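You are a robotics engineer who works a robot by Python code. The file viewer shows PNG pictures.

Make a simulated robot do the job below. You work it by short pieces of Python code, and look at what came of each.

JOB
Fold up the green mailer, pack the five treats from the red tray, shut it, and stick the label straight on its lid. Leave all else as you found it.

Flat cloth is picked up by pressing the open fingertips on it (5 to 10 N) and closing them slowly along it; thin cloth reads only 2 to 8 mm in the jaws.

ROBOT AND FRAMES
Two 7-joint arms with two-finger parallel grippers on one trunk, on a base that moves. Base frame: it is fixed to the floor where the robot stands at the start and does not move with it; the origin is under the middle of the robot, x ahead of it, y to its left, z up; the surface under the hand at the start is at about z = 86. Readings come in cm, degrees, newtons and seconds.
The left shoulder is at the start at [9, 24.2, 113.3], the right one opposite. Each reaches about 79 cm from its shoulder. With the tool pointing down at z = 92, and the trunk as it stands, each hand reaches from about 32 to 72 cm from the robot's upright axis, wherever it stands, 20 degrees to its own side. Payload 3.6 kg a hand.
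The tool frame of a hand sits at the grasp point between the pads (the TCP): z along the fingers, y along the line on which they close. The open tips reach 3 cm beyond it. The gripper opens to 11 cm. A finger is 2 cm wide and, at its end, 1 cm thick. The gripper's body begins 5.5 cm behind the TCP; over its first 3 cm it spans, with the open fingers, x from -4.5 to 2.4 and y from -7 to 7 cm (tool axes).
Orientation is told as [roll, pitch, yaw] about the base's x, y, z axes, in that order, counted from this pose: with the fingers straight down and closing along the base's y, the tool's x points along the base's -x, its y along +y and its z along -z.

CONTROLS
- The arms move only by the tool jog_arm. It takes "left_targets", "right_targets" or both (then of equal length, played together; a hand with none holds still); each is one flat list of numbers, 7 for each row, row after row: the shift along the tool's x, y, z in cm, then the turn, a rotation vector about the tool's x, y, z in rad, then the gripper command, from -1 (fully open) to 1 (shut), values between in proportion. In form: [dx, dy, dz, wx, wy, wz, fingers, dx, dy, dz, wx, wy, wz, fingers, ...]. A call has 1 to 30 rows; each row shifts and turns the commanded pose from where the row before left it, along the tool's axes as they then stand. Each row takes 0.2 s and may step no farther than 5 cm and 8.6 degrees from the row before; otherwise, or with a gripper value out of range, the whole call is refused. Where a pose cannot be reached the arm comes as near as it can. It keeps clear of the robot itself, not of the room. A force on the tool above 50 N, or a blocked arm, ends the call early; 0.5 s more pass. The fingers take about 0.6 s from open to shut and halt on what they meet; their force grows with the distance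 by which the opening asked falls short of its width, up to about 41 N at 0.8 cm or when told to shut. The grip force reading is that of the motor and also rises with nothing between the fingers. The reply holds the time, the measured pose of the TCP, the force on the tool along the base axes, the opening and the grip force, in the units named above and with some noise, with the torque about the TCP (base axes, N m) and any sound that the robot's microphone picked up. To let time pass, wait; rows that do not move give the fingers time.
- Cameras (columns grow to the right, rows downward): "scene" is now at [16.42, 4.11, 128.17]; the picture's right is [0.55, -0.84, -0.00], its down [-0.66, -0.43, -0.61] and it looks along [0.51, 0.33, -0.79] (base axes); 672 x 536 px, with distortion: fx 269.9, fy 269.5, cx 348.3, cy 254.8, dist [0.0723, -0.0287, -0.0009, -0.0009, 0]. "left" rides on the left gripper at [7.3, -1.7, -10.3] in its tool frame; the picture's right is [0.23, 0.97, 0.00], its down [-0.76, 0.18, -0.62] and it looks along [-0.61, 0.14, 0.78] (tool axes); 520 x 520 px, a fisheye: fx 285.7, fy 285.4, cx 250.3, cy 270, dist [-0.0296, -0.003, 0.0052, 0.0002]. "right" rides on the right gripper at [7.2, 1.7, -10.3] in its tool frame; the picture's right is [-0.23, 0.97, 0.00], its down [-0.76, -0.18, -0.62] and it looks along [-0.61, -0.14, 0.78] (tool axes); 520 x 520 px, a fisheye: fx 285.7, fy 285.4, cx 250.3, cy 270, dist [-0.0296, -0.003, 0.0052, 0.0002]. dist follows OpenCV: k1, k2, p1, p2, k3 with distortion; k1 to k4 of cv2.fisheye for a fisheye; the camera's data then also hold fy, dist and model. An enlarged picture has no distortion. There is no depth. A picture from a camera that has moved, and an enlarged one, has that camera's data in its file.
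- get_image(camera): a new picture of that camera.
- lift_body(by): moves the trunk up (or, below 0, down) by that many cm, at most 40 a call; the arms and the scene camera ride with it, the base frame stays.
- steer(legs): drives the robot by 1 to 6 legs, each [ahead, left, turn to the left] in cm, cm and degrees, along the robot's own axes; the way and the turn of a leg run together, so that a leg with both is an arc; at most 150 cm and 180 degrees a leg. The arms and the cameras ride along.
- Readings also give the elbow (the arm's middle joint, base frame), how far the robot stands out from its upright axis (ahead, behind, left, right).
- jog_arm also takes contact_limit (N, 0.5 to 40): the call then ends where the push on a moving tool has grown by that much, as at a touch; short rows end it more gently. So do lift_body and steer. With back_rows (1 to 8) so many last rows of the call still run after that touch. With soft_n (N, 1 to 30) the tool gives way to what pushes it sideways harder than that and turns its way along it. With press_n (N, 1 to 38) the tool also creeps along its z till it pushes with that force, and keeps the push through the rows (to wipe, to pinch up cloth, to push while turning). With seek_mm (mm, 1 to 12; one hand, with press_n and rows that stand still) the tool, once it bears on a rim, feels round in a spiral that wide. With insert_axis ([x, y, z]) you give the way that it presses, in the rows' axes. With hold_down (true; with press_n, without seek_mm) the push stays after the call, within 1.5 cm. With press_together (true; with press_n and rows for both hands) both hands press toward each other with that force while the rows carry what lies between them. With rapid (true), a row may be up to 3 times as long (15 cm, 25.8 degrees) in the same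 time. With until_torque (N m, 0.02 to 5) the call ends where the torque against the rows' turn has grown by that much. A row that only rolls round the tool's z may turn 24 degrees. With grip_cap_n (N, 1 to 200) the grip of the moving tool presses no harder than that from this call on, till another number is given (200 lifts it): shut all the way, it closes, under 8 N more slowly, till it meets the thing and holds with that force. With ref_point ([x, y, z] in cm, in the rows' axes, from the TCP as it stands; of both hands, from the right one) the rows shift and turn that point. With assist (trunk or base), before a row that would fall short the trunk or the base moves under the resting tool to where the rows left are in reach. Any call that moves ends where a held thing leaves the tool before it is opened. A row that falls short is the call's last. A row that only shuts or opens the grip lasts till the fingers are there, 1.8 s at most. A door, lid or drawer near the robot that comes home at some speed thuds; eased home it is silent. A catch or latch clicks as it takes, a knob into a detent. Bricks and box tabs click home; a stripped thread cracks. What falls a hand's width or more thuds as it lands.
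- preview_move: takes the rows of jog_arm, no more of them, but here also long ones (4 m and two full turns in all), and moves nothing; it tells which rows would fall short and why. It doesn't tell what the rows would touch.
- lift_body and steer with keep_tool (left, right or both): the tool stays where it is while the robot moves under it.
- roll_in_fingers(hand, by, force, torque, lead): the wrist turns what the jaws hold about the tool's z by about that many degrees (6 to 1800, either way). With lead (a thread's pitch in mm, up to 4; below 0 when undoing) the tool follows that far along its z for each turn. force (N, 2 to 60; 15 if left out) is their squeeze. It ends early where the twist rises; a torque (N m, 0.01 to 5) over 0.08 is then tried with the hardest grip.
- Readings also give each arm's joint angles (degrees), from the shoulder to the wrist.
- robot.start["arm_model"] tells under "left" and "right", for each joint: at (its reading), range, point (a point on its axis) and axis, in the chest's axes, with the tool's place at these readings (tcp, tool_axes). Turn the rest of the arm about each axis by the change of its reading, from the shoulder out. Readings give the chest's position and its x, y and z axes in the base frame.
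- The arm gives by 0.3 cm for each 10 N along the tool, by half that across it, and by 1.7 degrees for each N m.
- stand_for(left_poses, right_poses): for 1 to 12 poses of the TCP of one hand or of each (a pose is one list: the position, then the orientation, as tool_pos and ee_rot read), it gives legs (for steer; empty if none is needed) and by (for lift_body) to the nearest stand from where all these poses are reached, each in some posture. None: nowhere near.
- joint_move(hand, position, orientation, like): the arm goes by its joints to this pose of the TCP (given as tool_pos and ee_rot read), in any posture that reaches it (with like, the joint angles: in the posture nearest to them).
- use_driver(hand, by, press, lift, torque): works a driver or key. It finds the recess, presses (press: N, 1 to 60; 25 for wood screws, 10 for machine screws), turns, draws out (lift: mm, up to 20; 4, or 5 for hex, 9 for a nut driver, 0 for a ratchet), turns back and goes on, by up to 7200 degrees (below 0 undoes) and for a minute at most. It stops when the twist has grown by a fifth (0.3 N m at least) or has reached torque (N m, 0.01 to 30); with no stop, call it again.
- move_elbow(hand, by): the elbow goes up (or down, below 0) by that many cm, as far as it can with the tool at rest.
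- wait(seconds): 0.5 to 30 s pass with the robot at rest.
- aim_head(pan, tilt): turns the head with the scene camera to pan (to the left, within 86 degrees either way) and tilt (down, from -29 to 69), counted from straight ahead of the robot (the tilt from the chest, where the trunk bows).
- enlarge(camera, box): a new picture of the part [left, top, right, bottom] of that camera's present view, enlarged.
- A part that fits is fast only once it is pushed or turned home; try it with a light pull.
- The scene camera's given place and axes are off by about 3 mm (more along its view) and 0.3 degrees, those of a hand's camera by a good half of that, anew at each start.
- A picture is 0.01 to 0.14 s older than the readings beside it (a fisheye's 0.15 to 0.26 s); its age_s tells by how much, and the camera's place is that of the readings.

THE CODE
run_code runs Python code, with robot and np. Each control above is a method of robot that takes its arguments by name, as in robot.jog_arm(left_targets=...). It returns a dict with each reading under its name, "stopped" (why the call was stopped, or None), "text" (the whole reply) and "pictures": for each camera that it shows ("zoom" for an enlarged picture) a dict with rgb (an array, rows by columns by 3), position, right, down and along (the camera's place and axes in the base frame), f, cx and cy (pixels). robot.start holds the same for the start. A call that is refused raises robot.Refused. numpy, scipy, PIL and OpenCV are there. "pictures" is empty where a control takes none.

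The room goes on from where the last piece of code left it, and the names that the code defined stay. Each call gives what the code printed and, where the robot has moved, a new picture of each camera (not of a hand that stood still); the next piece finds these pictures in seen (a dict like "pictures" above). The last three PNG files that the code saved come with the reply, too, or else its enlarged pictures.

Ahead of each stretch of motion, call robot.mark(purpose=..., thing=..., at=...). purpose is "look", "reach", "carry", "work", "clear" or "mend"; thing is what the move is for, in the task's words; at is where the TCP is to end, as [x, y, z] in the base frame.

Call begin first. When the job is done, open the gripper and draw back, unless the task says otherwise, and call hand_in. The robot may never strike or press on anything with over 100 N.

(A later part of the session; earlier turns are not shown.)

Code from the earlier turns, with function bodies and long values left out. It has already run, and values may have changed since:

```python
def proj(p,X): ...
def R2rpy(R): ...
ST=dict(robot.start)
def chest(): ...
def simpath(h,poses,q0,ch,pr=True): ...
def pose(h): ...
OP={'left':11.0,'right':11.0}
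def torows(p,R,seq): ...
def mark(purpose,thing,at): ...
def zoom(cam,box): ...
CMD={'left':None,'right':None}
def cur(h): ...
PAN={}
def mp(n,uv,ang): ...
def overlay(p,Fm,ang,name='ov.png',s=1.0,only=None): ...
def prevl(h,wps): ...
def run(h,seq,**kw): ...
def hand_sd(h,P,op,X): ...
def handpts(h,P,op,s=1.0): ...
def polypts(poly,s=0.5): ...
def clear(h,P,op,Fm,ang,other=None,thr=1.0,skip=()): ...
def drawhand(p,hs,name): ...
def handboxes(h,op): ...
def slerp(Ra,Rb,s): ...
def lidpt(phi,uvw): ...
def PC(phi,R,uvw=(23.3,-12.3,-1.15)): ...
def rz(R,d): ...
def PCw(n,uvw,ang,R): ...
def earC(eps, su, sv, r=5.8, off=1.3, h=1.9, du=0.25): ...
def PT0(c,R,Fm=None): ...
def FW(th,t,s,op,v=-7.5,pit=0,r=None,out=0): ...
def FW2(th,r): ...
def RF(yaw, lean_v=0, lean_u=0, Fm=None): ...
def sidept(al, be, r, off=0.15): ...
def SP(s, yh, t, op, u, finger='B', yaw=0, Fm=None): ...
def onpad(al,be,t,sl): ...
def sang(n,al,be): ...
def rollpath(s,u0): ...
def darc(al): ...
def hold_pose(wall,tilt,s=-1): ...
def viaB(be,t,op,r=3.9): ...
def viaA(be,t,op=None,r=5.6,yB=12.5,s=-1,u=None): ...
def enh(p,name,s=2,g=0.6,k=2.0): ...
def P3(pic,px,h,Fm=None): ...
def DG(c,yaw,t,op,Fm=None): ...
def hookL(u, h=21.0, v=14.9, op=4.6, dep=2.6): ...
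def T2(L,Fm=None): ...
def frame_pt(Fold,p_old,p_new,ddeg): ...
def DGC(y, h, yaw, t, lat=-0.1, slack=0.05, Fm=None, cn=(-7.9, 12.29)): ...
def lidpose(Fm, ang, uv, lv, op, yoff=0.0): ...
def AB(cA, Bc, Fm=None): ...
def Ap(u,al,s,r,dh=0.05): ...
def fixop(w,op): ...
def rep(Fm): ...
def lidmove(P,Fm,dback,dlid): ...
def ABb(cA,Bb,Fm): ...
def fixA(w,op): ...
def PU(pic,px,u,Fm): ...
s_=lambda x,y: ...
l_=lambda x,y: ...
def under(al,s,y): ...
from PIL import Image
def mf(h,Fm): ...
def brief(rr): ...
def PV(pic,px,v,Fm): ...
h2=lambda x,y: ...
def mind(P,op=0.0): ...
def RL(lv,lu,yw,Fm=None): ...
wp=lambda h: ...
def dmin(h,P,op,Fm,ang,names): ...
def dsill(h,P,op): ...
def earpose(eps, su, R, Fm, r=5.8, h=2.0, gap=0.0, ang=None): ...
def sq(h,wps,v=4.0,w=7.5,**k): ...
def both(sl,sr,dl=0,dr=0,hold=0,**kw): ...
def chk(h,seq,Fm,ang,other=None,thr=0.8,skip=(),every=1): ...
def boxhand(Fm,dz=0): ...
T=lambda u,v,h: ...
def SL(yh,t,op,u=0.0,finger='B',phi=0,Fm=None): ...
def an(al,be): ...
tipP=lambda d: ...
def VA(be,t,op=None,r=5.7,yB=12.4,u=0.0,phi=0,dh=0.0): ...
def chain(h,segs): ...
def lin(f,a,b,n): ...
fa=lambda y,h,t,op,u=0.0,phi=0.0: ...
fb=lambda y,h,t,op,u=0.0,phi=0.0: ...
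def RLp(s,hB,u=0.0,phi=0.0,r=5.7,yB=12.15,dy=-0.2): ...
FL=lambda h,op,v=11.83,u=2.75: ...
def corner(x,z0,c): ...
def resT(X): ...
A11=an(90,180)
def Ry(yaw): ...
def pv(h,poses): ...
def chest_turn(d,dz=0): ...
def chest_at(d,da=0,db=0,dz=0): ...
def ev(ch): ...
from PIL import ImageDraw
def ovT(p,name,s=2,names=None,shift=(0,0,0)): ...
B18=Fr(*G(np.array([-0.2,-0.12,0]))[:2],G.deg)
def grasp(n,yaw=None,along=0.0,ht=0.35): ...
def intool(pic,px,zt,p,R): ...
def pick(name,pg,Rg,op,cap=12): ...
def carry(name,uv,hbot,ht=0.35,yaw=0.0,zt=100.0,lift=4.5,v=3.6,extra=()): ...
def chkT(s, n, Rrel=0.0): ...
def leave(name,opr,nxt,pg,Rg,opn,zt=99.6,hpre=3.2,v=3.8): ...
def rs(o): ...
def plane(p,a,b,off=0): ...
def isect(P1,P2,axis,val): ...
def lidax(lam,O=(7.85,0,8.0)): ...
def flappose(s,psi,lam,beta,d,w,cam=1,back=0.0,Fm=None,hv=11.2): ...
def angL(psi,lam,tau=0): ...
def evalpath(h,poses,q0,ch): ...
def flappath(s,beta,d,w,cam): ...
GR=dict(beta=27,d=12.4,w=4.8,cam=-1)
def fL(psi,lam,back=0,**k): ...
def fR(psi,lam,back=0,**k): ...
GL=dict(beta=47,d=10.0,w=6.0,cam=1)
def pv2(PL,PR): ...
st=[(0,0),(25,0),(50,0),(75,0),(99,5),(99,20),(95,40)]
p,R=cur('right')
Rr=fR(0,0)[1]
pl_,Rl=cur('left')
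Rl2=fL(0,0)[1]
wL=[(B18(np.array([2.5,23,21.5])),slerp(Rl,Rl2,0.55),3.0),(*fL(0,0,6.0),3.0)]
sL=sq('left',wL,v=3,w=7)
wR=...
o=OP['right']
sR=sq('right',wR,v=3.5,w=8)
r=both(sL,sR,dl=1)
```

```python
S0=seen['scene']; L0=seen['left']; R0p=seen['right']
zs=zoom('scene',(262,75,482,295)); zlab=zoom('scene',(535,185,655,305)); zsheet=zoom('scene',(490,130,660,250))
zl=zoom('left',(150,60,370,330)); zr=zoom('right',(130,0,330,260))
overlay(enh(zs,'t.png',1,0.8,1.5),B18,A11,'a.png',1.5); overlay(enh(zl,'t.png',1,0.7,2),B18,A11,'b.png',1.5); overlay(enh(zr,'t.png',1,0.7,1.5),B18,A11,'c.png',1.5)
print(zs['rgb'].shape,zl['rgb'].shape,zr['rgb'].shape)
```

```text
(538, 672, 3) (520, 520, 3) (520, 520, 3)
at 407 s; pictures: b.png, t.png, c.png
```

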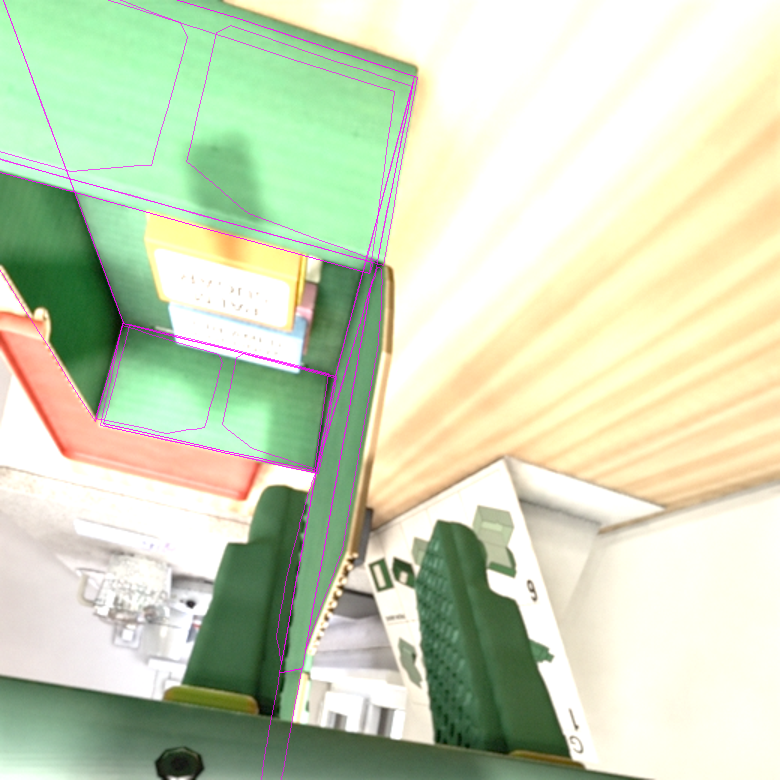

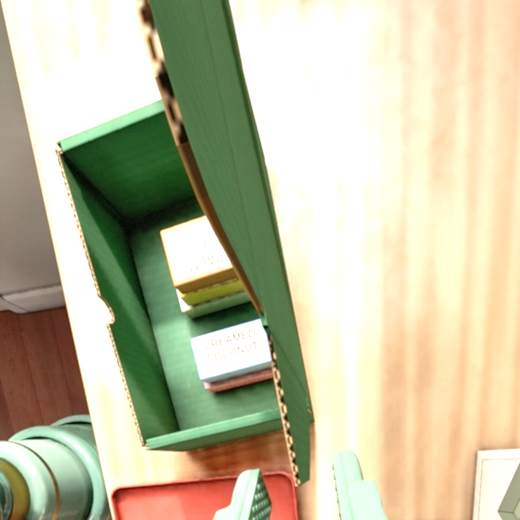

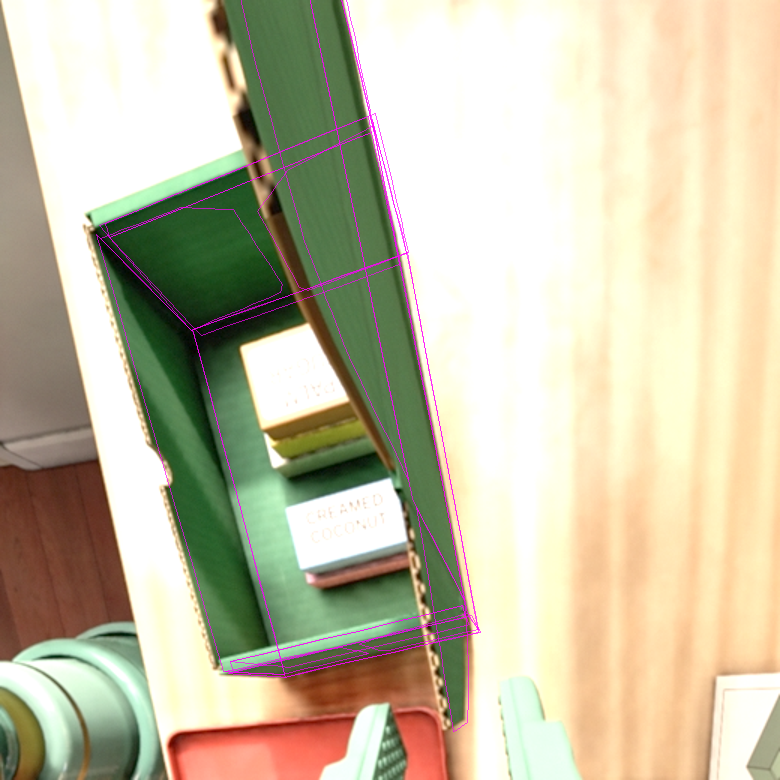

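View /tmp/a.png

```text
The path /tmp/a.png does not exist. Please provide a valid path.
```

```python
import os; print(os.getcwd())
overlay(enh(zs,'t.png',1,0.8,1.5),B18,A11,'a.png',2); os.remove('t.png')
enh(zlab,'lab.png',2,1,1); enh(zsheet,'sh.png',2,0.9,1.1)
```

```text
/workdir/runs/start0
at 407 s; pictures: a.png, lab.png, sh.png
```

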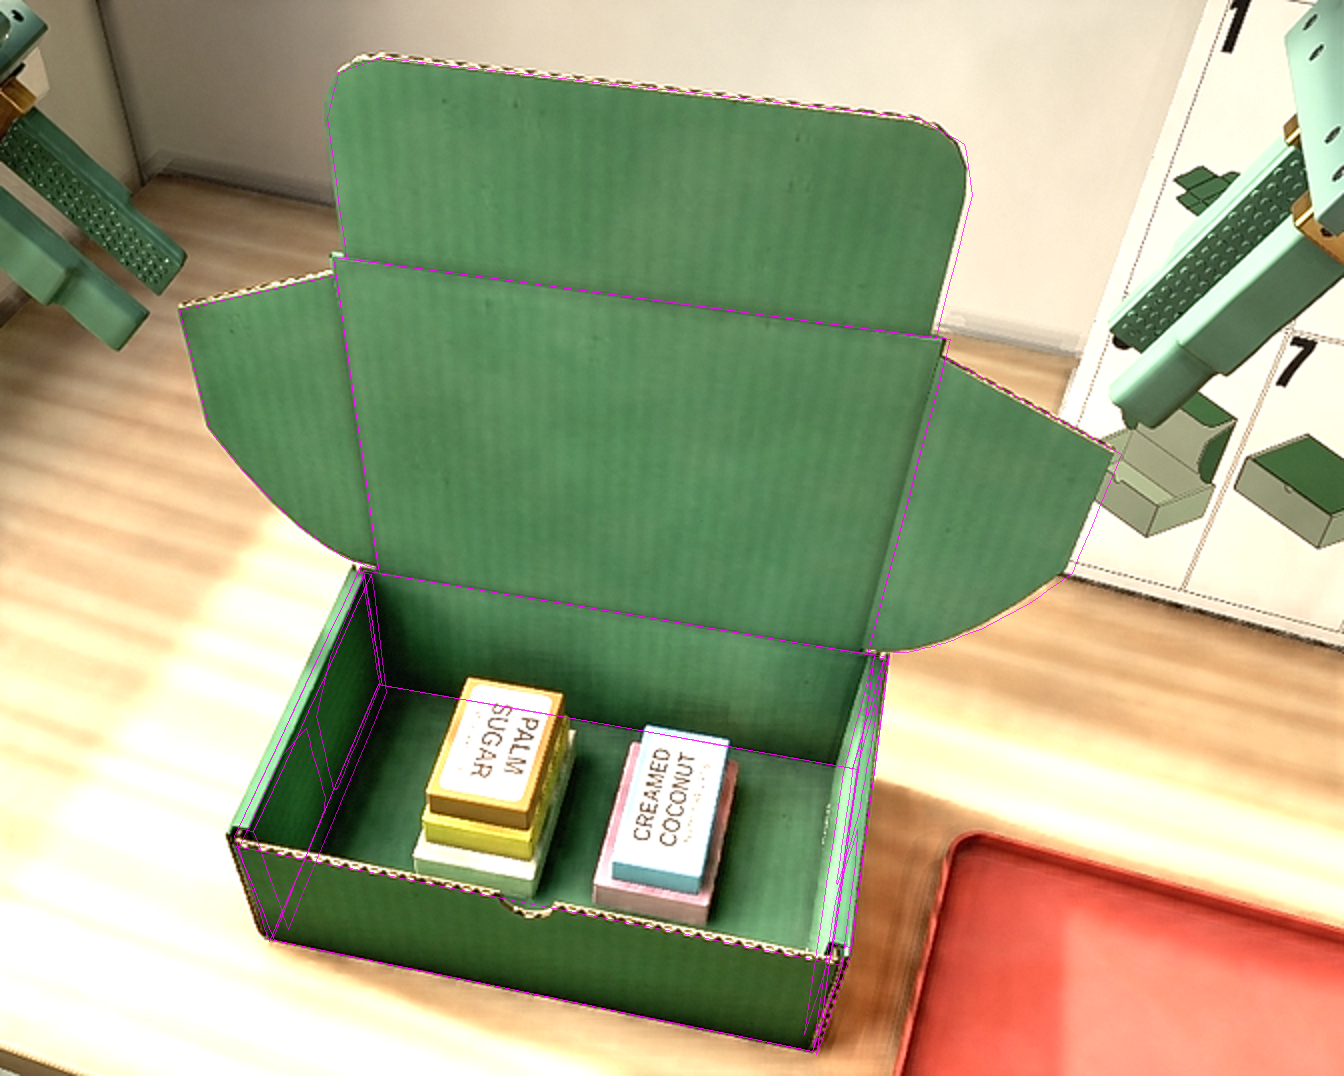

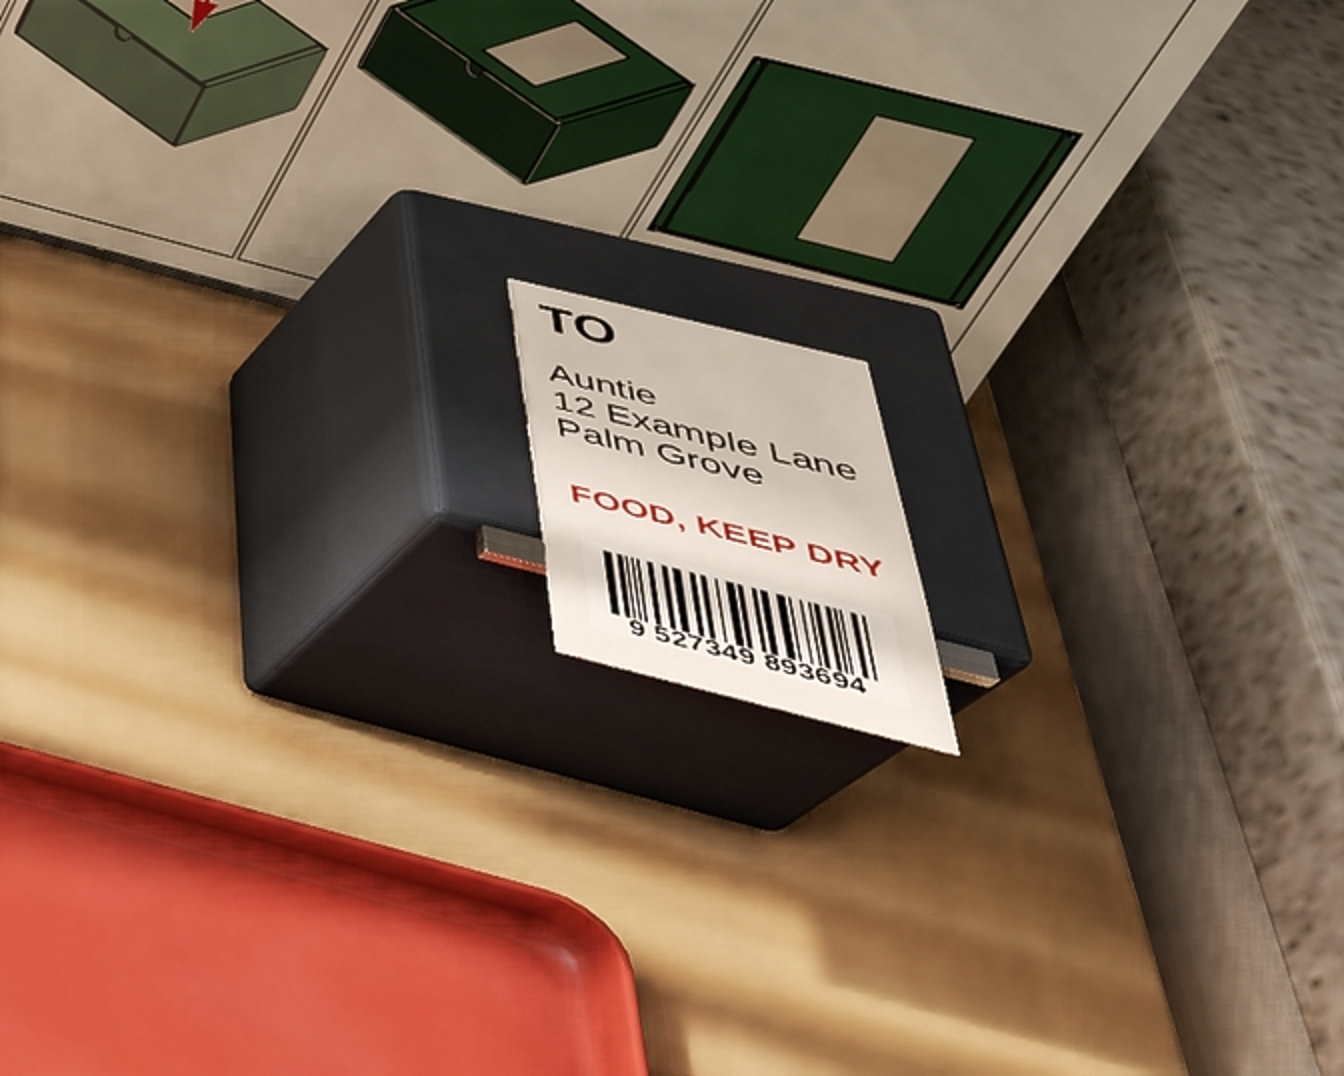

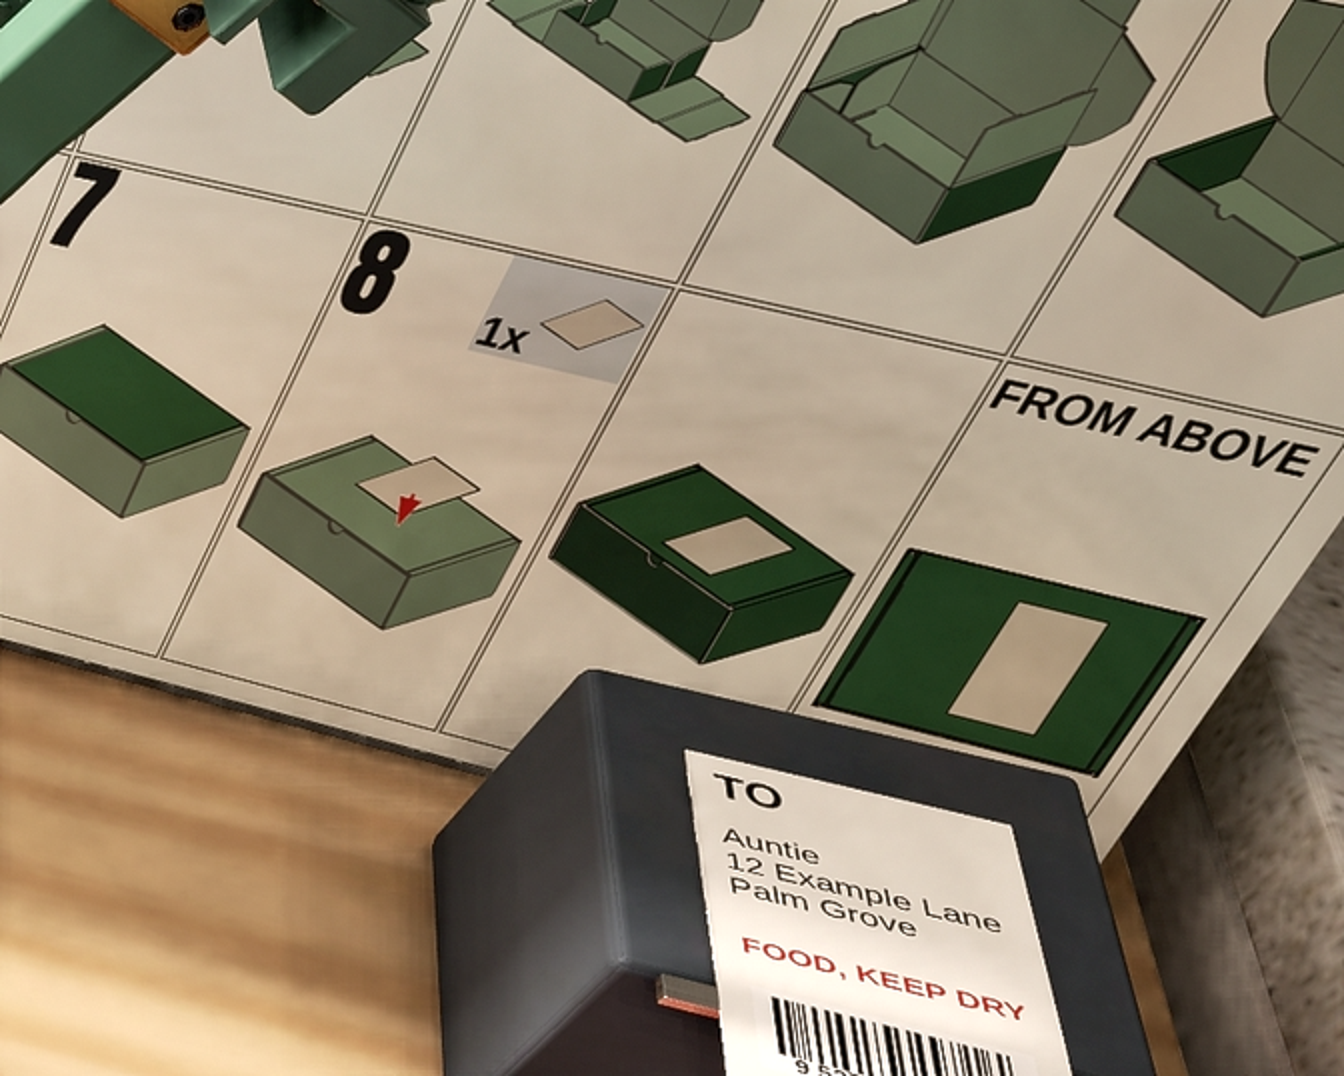

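```python
def sc(x,y,s): return ((x+0.5)/s-0.5,(y+0.5)/s-0.5)
print('L corner',T2([(zl,*sc(357,553,1.5)),(zs,*sc(180,307,2))],B18))
print('R corner',T2([(zr,*sc(447,727,1.5)),(zs,*sc(1113,451,2))],B18))
print('R lid top',T2([(zr,*sc(397,487,1.5)),(zs,*sc(943,339,2))],B18))
print('R flap root top',T2([(zr,*sc(403,497,1.5)),(zs,*sc(941,355,2))],B18))
print(mp('flapL',PAN['flapL']['poly'],A11).round(2)); print(mp('flapR',PAN['flapR']['poly'],A11).round(2))
```

```text
L corner [ 8.12 18.11 20.18]
R corner [  7.01 -17.7   20.37]
R lid top [  7.44 -10.92  23.49]
R flap root top [  7.47 -10.98  22.88]
[[ 7.76 11.2   8.2 ]
 [ 7.76 12.8   8.6 ]
 [ 7.76 14.2   9.6 ]
 [ 7.76 15.5  10.9 ]
 [ 7.76 16.9  12.7 ]
 [ 7.76 18.   14.6 ]
 [ 7.76 18.   20.2 ]
 [ 7.76 11.2  22.6 ]]
[[  7.76 -11.2    8.2 ]
 [  7.62 -12.79   8.6 ]
 [  7.5  -14.19   9.6 ]
 [  7.39 -15.48  10.9 ]
 [  7.27 -16.88  12.7 ]
 [  7.17 -17.97  14.6 ]
 [  7.17 -17.97  20.2 ]
 [  7.76 -11.2   22.6 ]]
at 407 s; pictures: none, as the robot has not moved
```

```python
sL=sq('left',[(*fL(0,0,2.5),2.8),(*fL(0,0),1.8)],v=1.8)
sR=sq('right',[(*fR(3,0,2.5),2.8),(*fR(3,0),1.8)],v=1.8)
n=max(len(sL),len(sR)); sL+=[sL[-1]]*(n-len(sL)); sR+=[sR[-1]]*(n-len(sR))
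sL+=[(*fL(0,0),0.0)]; sR+=[(*fR(3,0),0.0)]
mark('reach','mailer lid side flaps',fR(3,0)[0])
r=both(sL,sR,hold=1)
```

```text
t 410.1 stopped: None
  left [56.59, 22.85, 104.19] [0.0, -46.9, -95.9] F [0.0, -1.0, -0.6] T [0.0, 0.07, 0.02] op 0.23 gf 40.6 
     q [72.3, 21.9, -33.3, 47.9, 131.7, -124.5, -36.4] elb [ 21.  43. 112.]
  right [52.98, -10.13, 106.31] [-0.1, 27.0, -99.1] F [0.7, 1.2, 0.2] T [0.03, -0.05, 0.01] op 0.25 gf 13.7 
     q [95.2, 39.0, -85.7, 86.2, -100.8, 83.6, -57.8] elb [ 38. -31. 122.]
  * left_mean force [0.03, 0.12, 0.37]
  * right_mean force [-0.37, 0.2, 0.15]
  * stops so far 2, the hardest at 58 N
   miss left [-0.19 -0.03  0.09] 0.2 deg
   miss right [-0.01 -0.04 -0.19] 0.1 deg
at 410 s; pictures: scene, right, left
```

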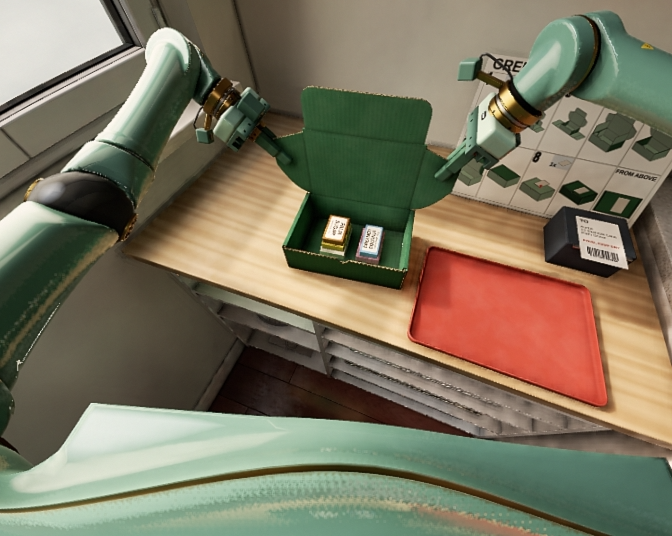

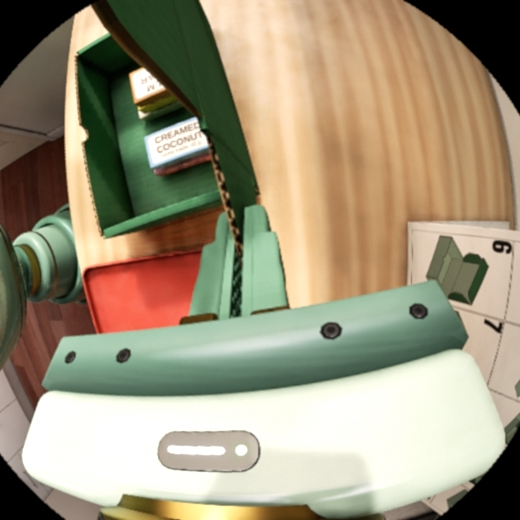

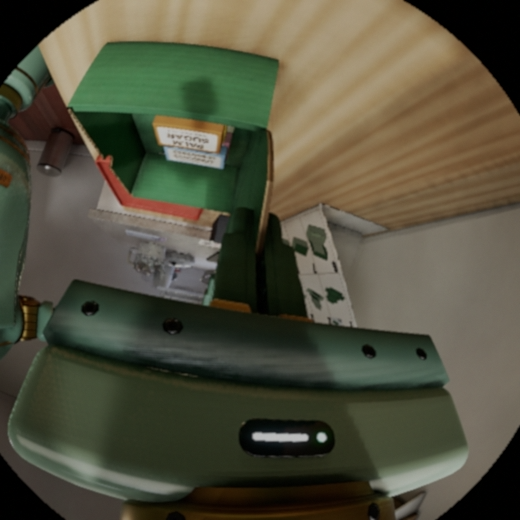

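```python
za=zoom('scene',(250,110,340,200)); zb=zoom('scene',(395,135,485,225))
def drawpts(p,name,lines,s=2,g=0.8,k=1.5):
    x=np.clip(p['rgb']/255*k,0,1)**g; I=Image.fromarray((x*255).astype(np.uint8)); I=I.resize((int(I.width*s),int(I.height*s)),Image.BICUBIC); d=ImageDraw.Draw(I,'RGBA')
    for X in lines:
        uv=(proj(p,np.array(X))+0.5)*s
        for a in uv: d.ellipse([a[0]-2,a[1]-2,a[0]+2,a[1]+2],fill=(255,0,255,255))
    I.save(name)
def tipc(h,ys=(-1.12,-0.12,0.12,1.12)):
    p,R=CMD[h] or pose(h); return [p+R@np.array([x,y,3.0]) for x in(-1,1) for y in ys]
drawpts(za,'a.png',[tipc('left'),B18(np.array([[7.7,11.2,h] for h in(9,12,15,18,21)]))])
drawpts(zb,'b.png',[tipc('right'),B18(np.array([[7.6,-11.2,h] for h in(9,12,15,18,21)]))])
```

```text
at 410 s; pictures: a.png, b.png
```

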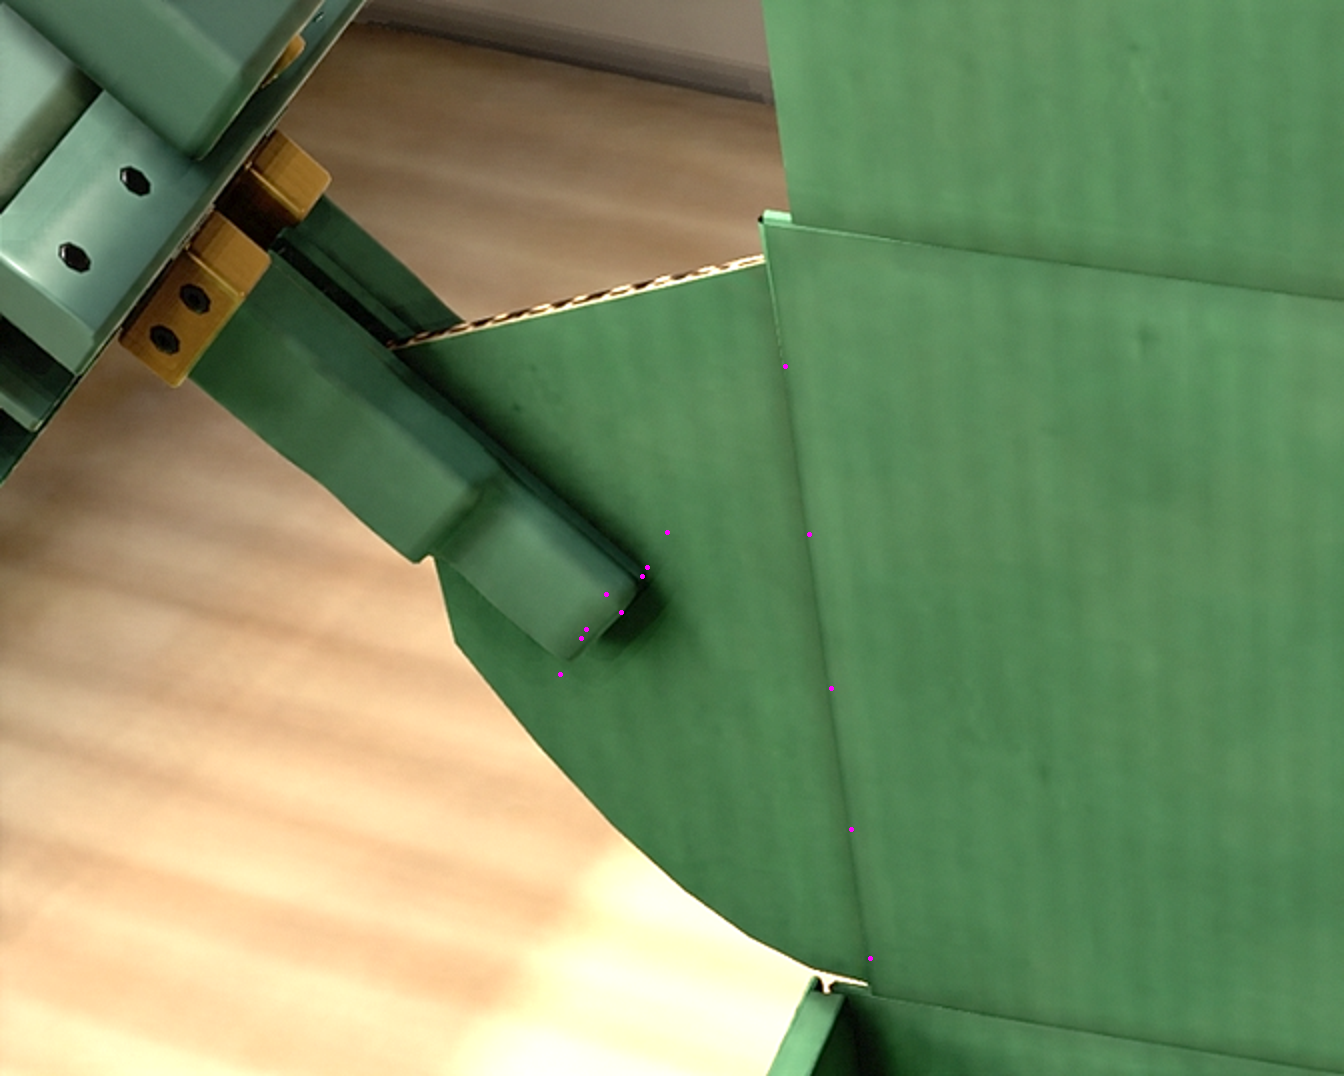

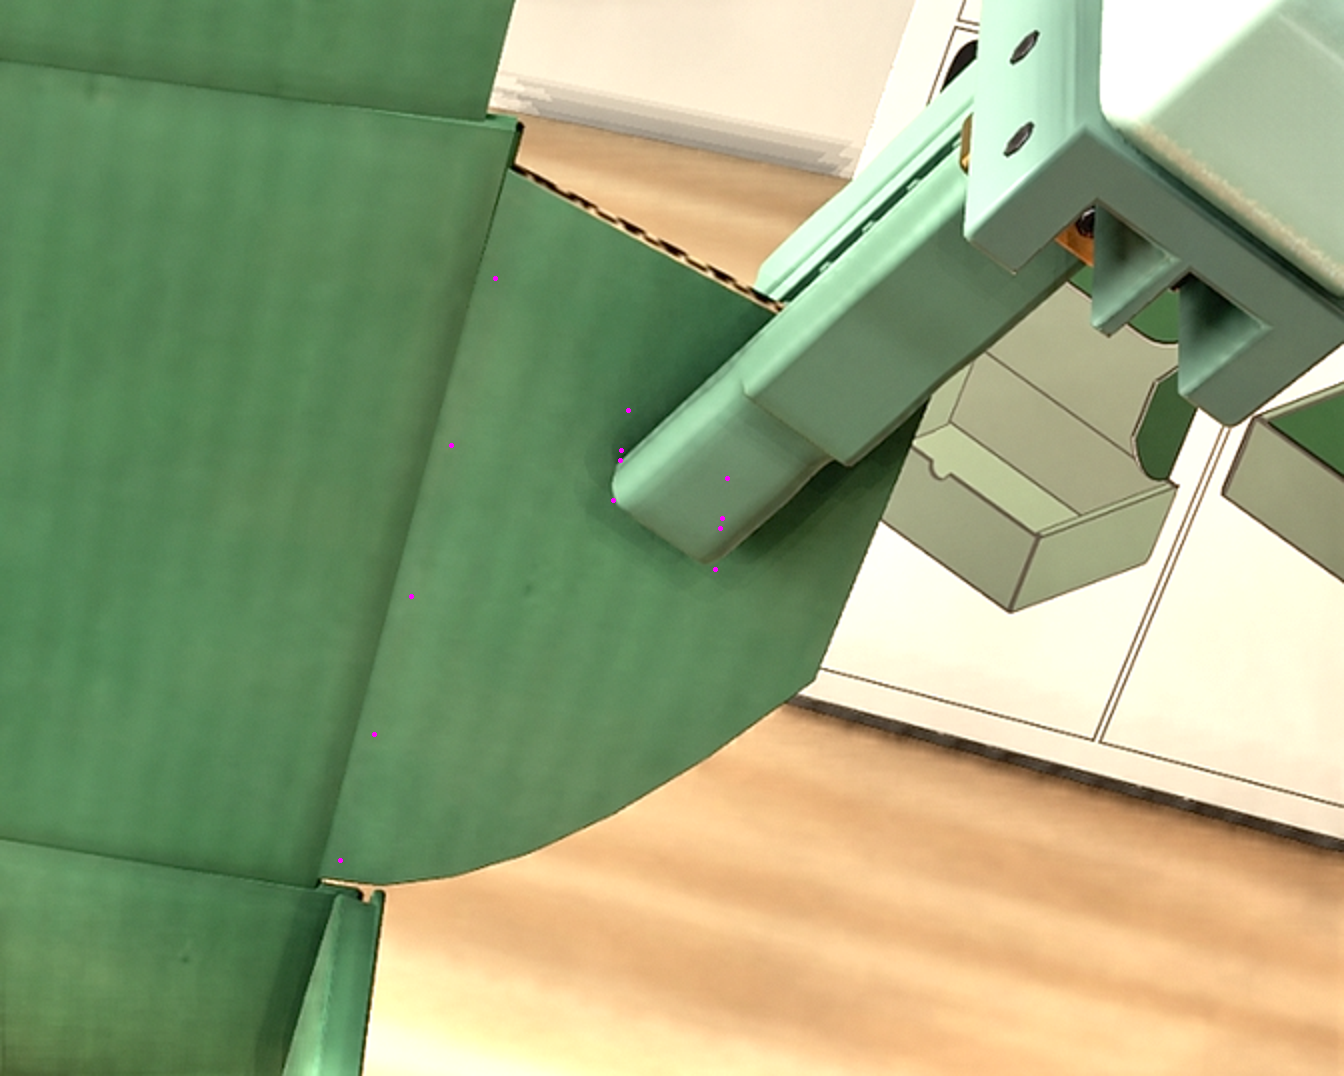

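```python
GR=dict(beta=27,d=12.4,w=4.98,cam=-1,hv=11.02)
N=18; ss=np.ones(N); ss[[0,-1]]=0.4; ss[[1,-2]]=0.8; ss=np.cumsum(ss)/ss.sum()
sL=[(*fL(99*s,8*s**2),0.0) for s in ss]; sR=[(*fR(3+96*s,8*s**2),0.0) for s in ss]
mark('work','mailer lid side flaps',sR[-1][0])
r=both(sL,sR,hold=2,contact_limit=18)
```

```text
t 415.3 stopped: None
  left [48.75, 16.78, 103.26] [-2.0, -55.0, 4.8] F [0.1, 1.6, 3.5] T [0.03, 0.04, 0.02] op 0.23 gf 40.6 
     q [34.8, 15.9, -35.6, 123.2, 33.6, -113.0, 76.8] elb [10. 37. 97.]
  right [47.29, -3.87, 105.66] [-1.5, 34.7, 164.1] F [-0.5, -1.7, 0.3] T [0.02, -0.07, -0.03] op 0.25 gf 14.1 
     q [107.7, 20.8, -104.2, 110.8, -150.5, 104.9, 77.6] elb [ 39. -21. 128.]
  * left_mean force [0.26, 1.29, 3.01]
  * right_mean force [-0.09, -1.77, 0.27]
  * stops so far 2, the hardest at 58 N
   miss left [-0.07  0.02  0.08] 0.4 deg
   miss right [-0.01 -0.17 -0.03] 0.2 deg
at 415 s; pictures: scene, right, left
```

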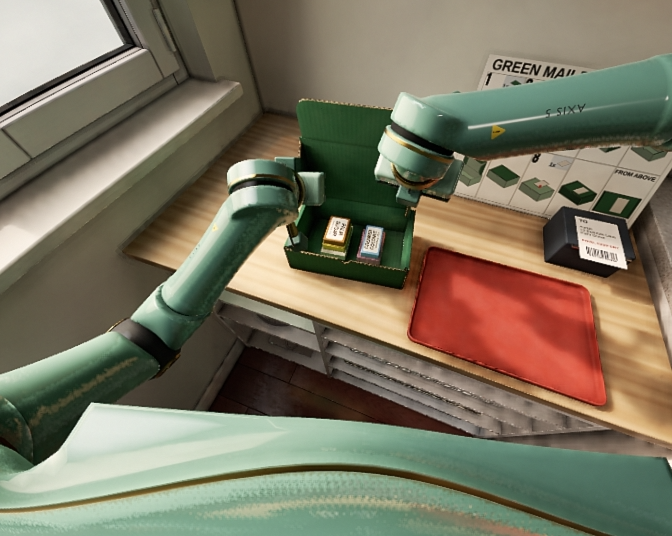

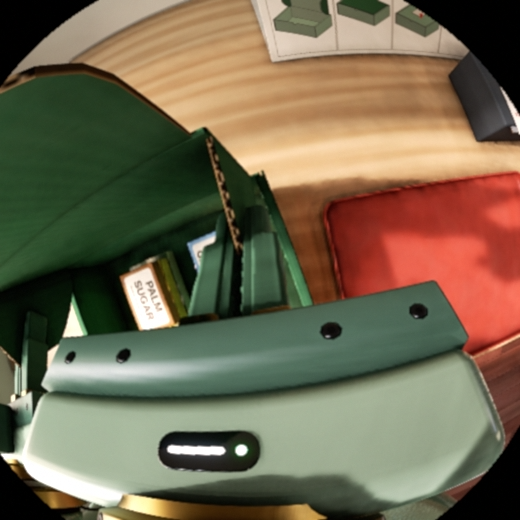

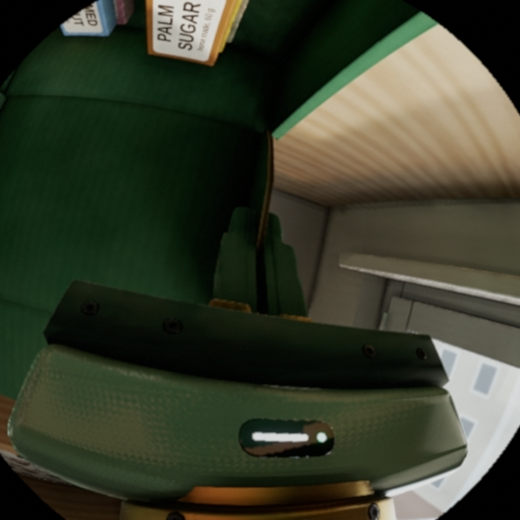

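```python
za=zoom('left',(225,85,325,185)); zb=zoom('right',(205,135,305,235)); zc=zoom('scene',(270,170,440,300))
enh(za,'a.png',1.6,0.55,3); enh(zb,'b.png',1.6,0.7,1.8); overlay(enh(zc,'c.png',1,0.8,1.5),B18,angL(99,8),'c.png',2)
```

```text
at 415 s; pictures: a.png, b.png, c.png
```

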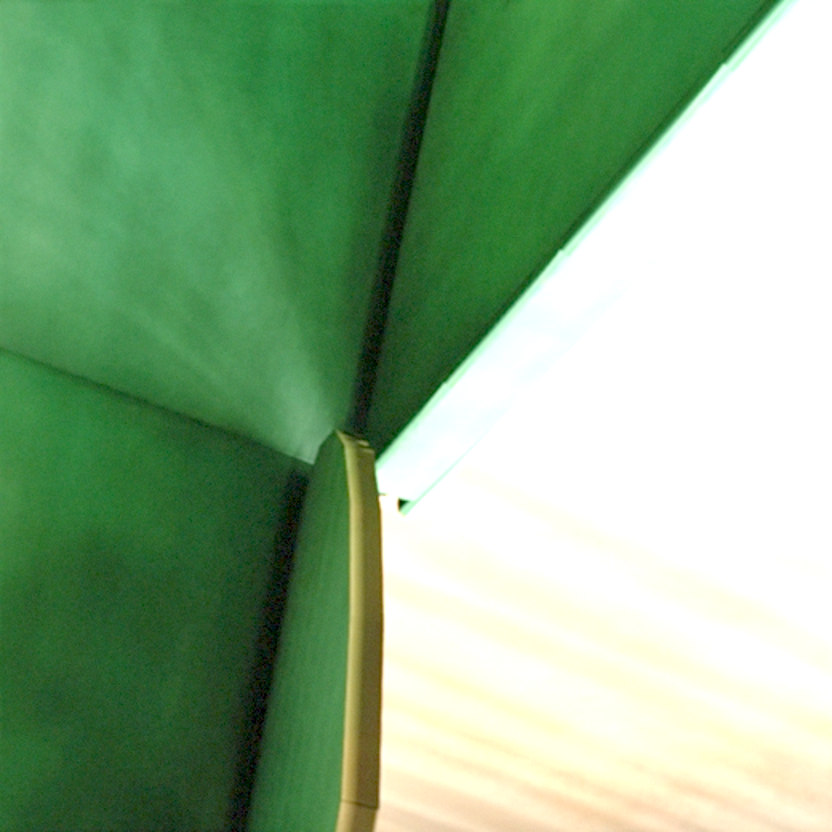

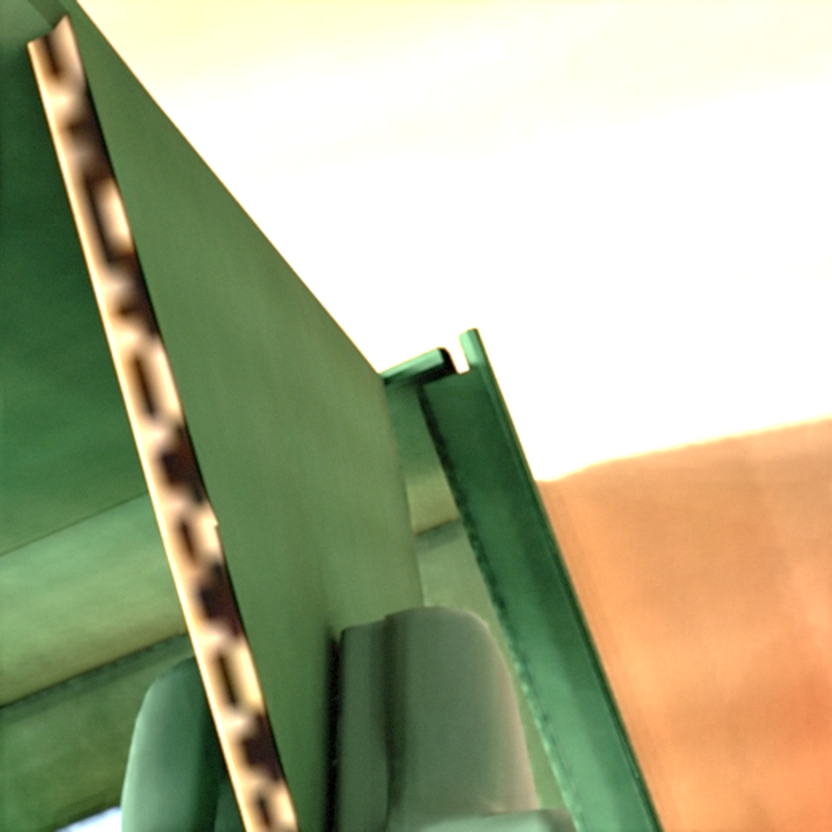

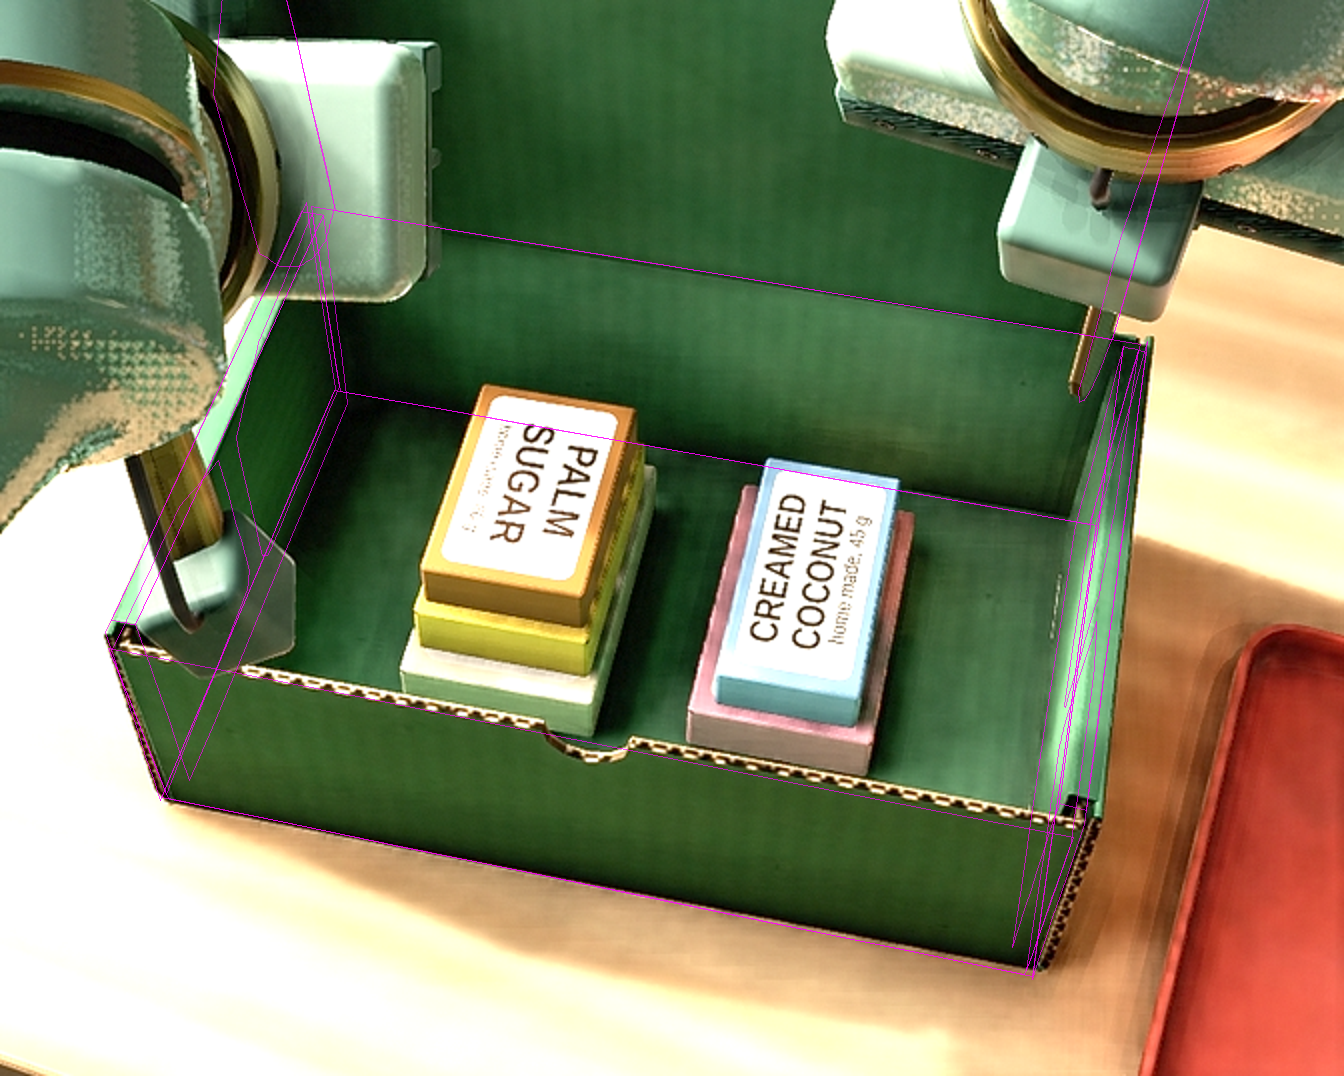

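```python
N=12; ss=np.ones(N); ss[[0,-1]]=0.4; ss[[1,-2]]=0.8; ss=np.cumsum(ss)/ss.sum()
sL=[(*fL(99-3*s**2,8+32*s),0.0) for s in ss]; sR=[(*fR(99-3*s**2,8+32*s),0.0) for s in ss]
a=torows(*cur('left'),sL); b=torows(*cur('right'),sR)
t=robot.preview_move(left_targets=a,right_targets=b)['text']; print(t)
if 'every row' in t:
    mark('work','mailer lid',sR[-1][0])
    r=both(sL,sR,hold=2,contact_limit=12)
```

```text
every row is in reach
t 419.1 stopped: None
  left [45.12, 17.42, 98.09] [-54.9, -85.1, 53.3] F [0.8, 1.4, 4.3] T [0.01, -0.3, 0.04] op 0.23 gf 40.7 
     q [20.4, 33.3, -52.5, 122.0, -29.4, -68.0, 97.6] elb [ 0. 43. 96.]
  right [42.21, -3.56, 100.31] [-9.6, 66.1, 160.5] F [-1.4, -1.2, 0.4] T [0.06, 0.27, 0.0] op 0.25 gf 13.9 
     q [127.2, -17.3, -145.0, 124.8, -163.7, 101.8, 139.5] elb [ 31.  -4. 135.]
  * left_mean force [1.31, 1.49, 3.45]
  * right_mean force [-0.51, -2.59, -0.37]
  * stops so far 2, the hardest at 58 N
   miss left [-0.02 -0.05  0.17] 0.4 deg
   miss right [ 0.08 -0.16 -0.11] 0.4 deg
at 419 s; pictures: scene, right, left
```

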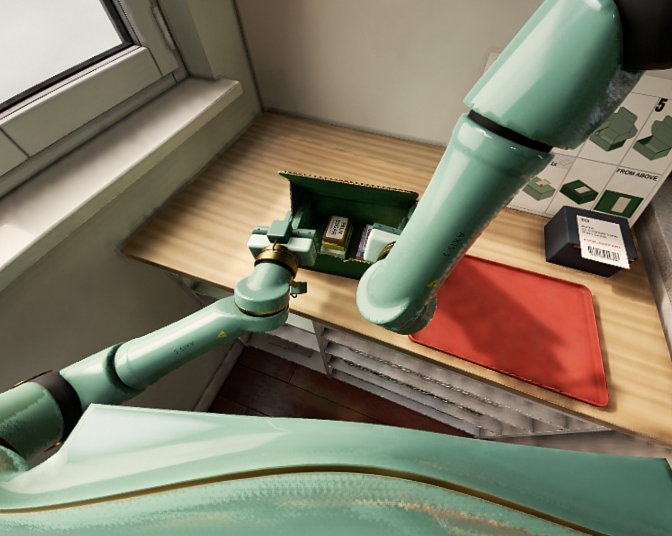

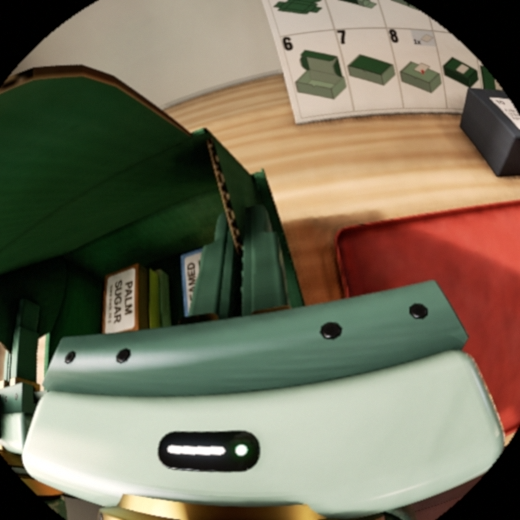

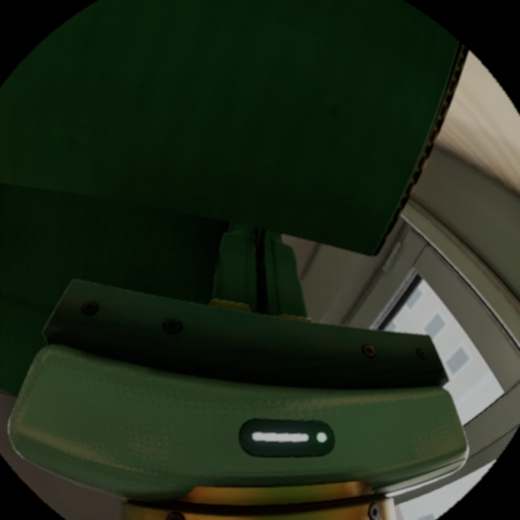

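```python
zb=zoom('right',(205,135,325,255)); zc=zoom('scene',(255,150,445,300)); zlab2=zoom('right',(430,70,520,190))
enh(zb,'b.png',1.6,0.7,1.8); overlay(enh(zc,'c.png',1,0.8,1.5),B18,angL(96,40),'c.png',2)
print(PAN['tuck'])
```

```text
{'par': 'lid', 'hp': array([31. ,  0. ,  0.2]), 'ax': array([ 0., -1.,  0.]), 'poly': array([[ 31. , -10.7],
       [ 36. , -10.7],
       [ 37.5, -10.1],
       [ 38.1,  -8.6],
       [ 38.1,   8.6],
       [ 37.5,  10.1],
       [ 36. ,  10.7],
       [ 31. ,  10.7]])}
at 419 s; pictures: b.png, c.png
```

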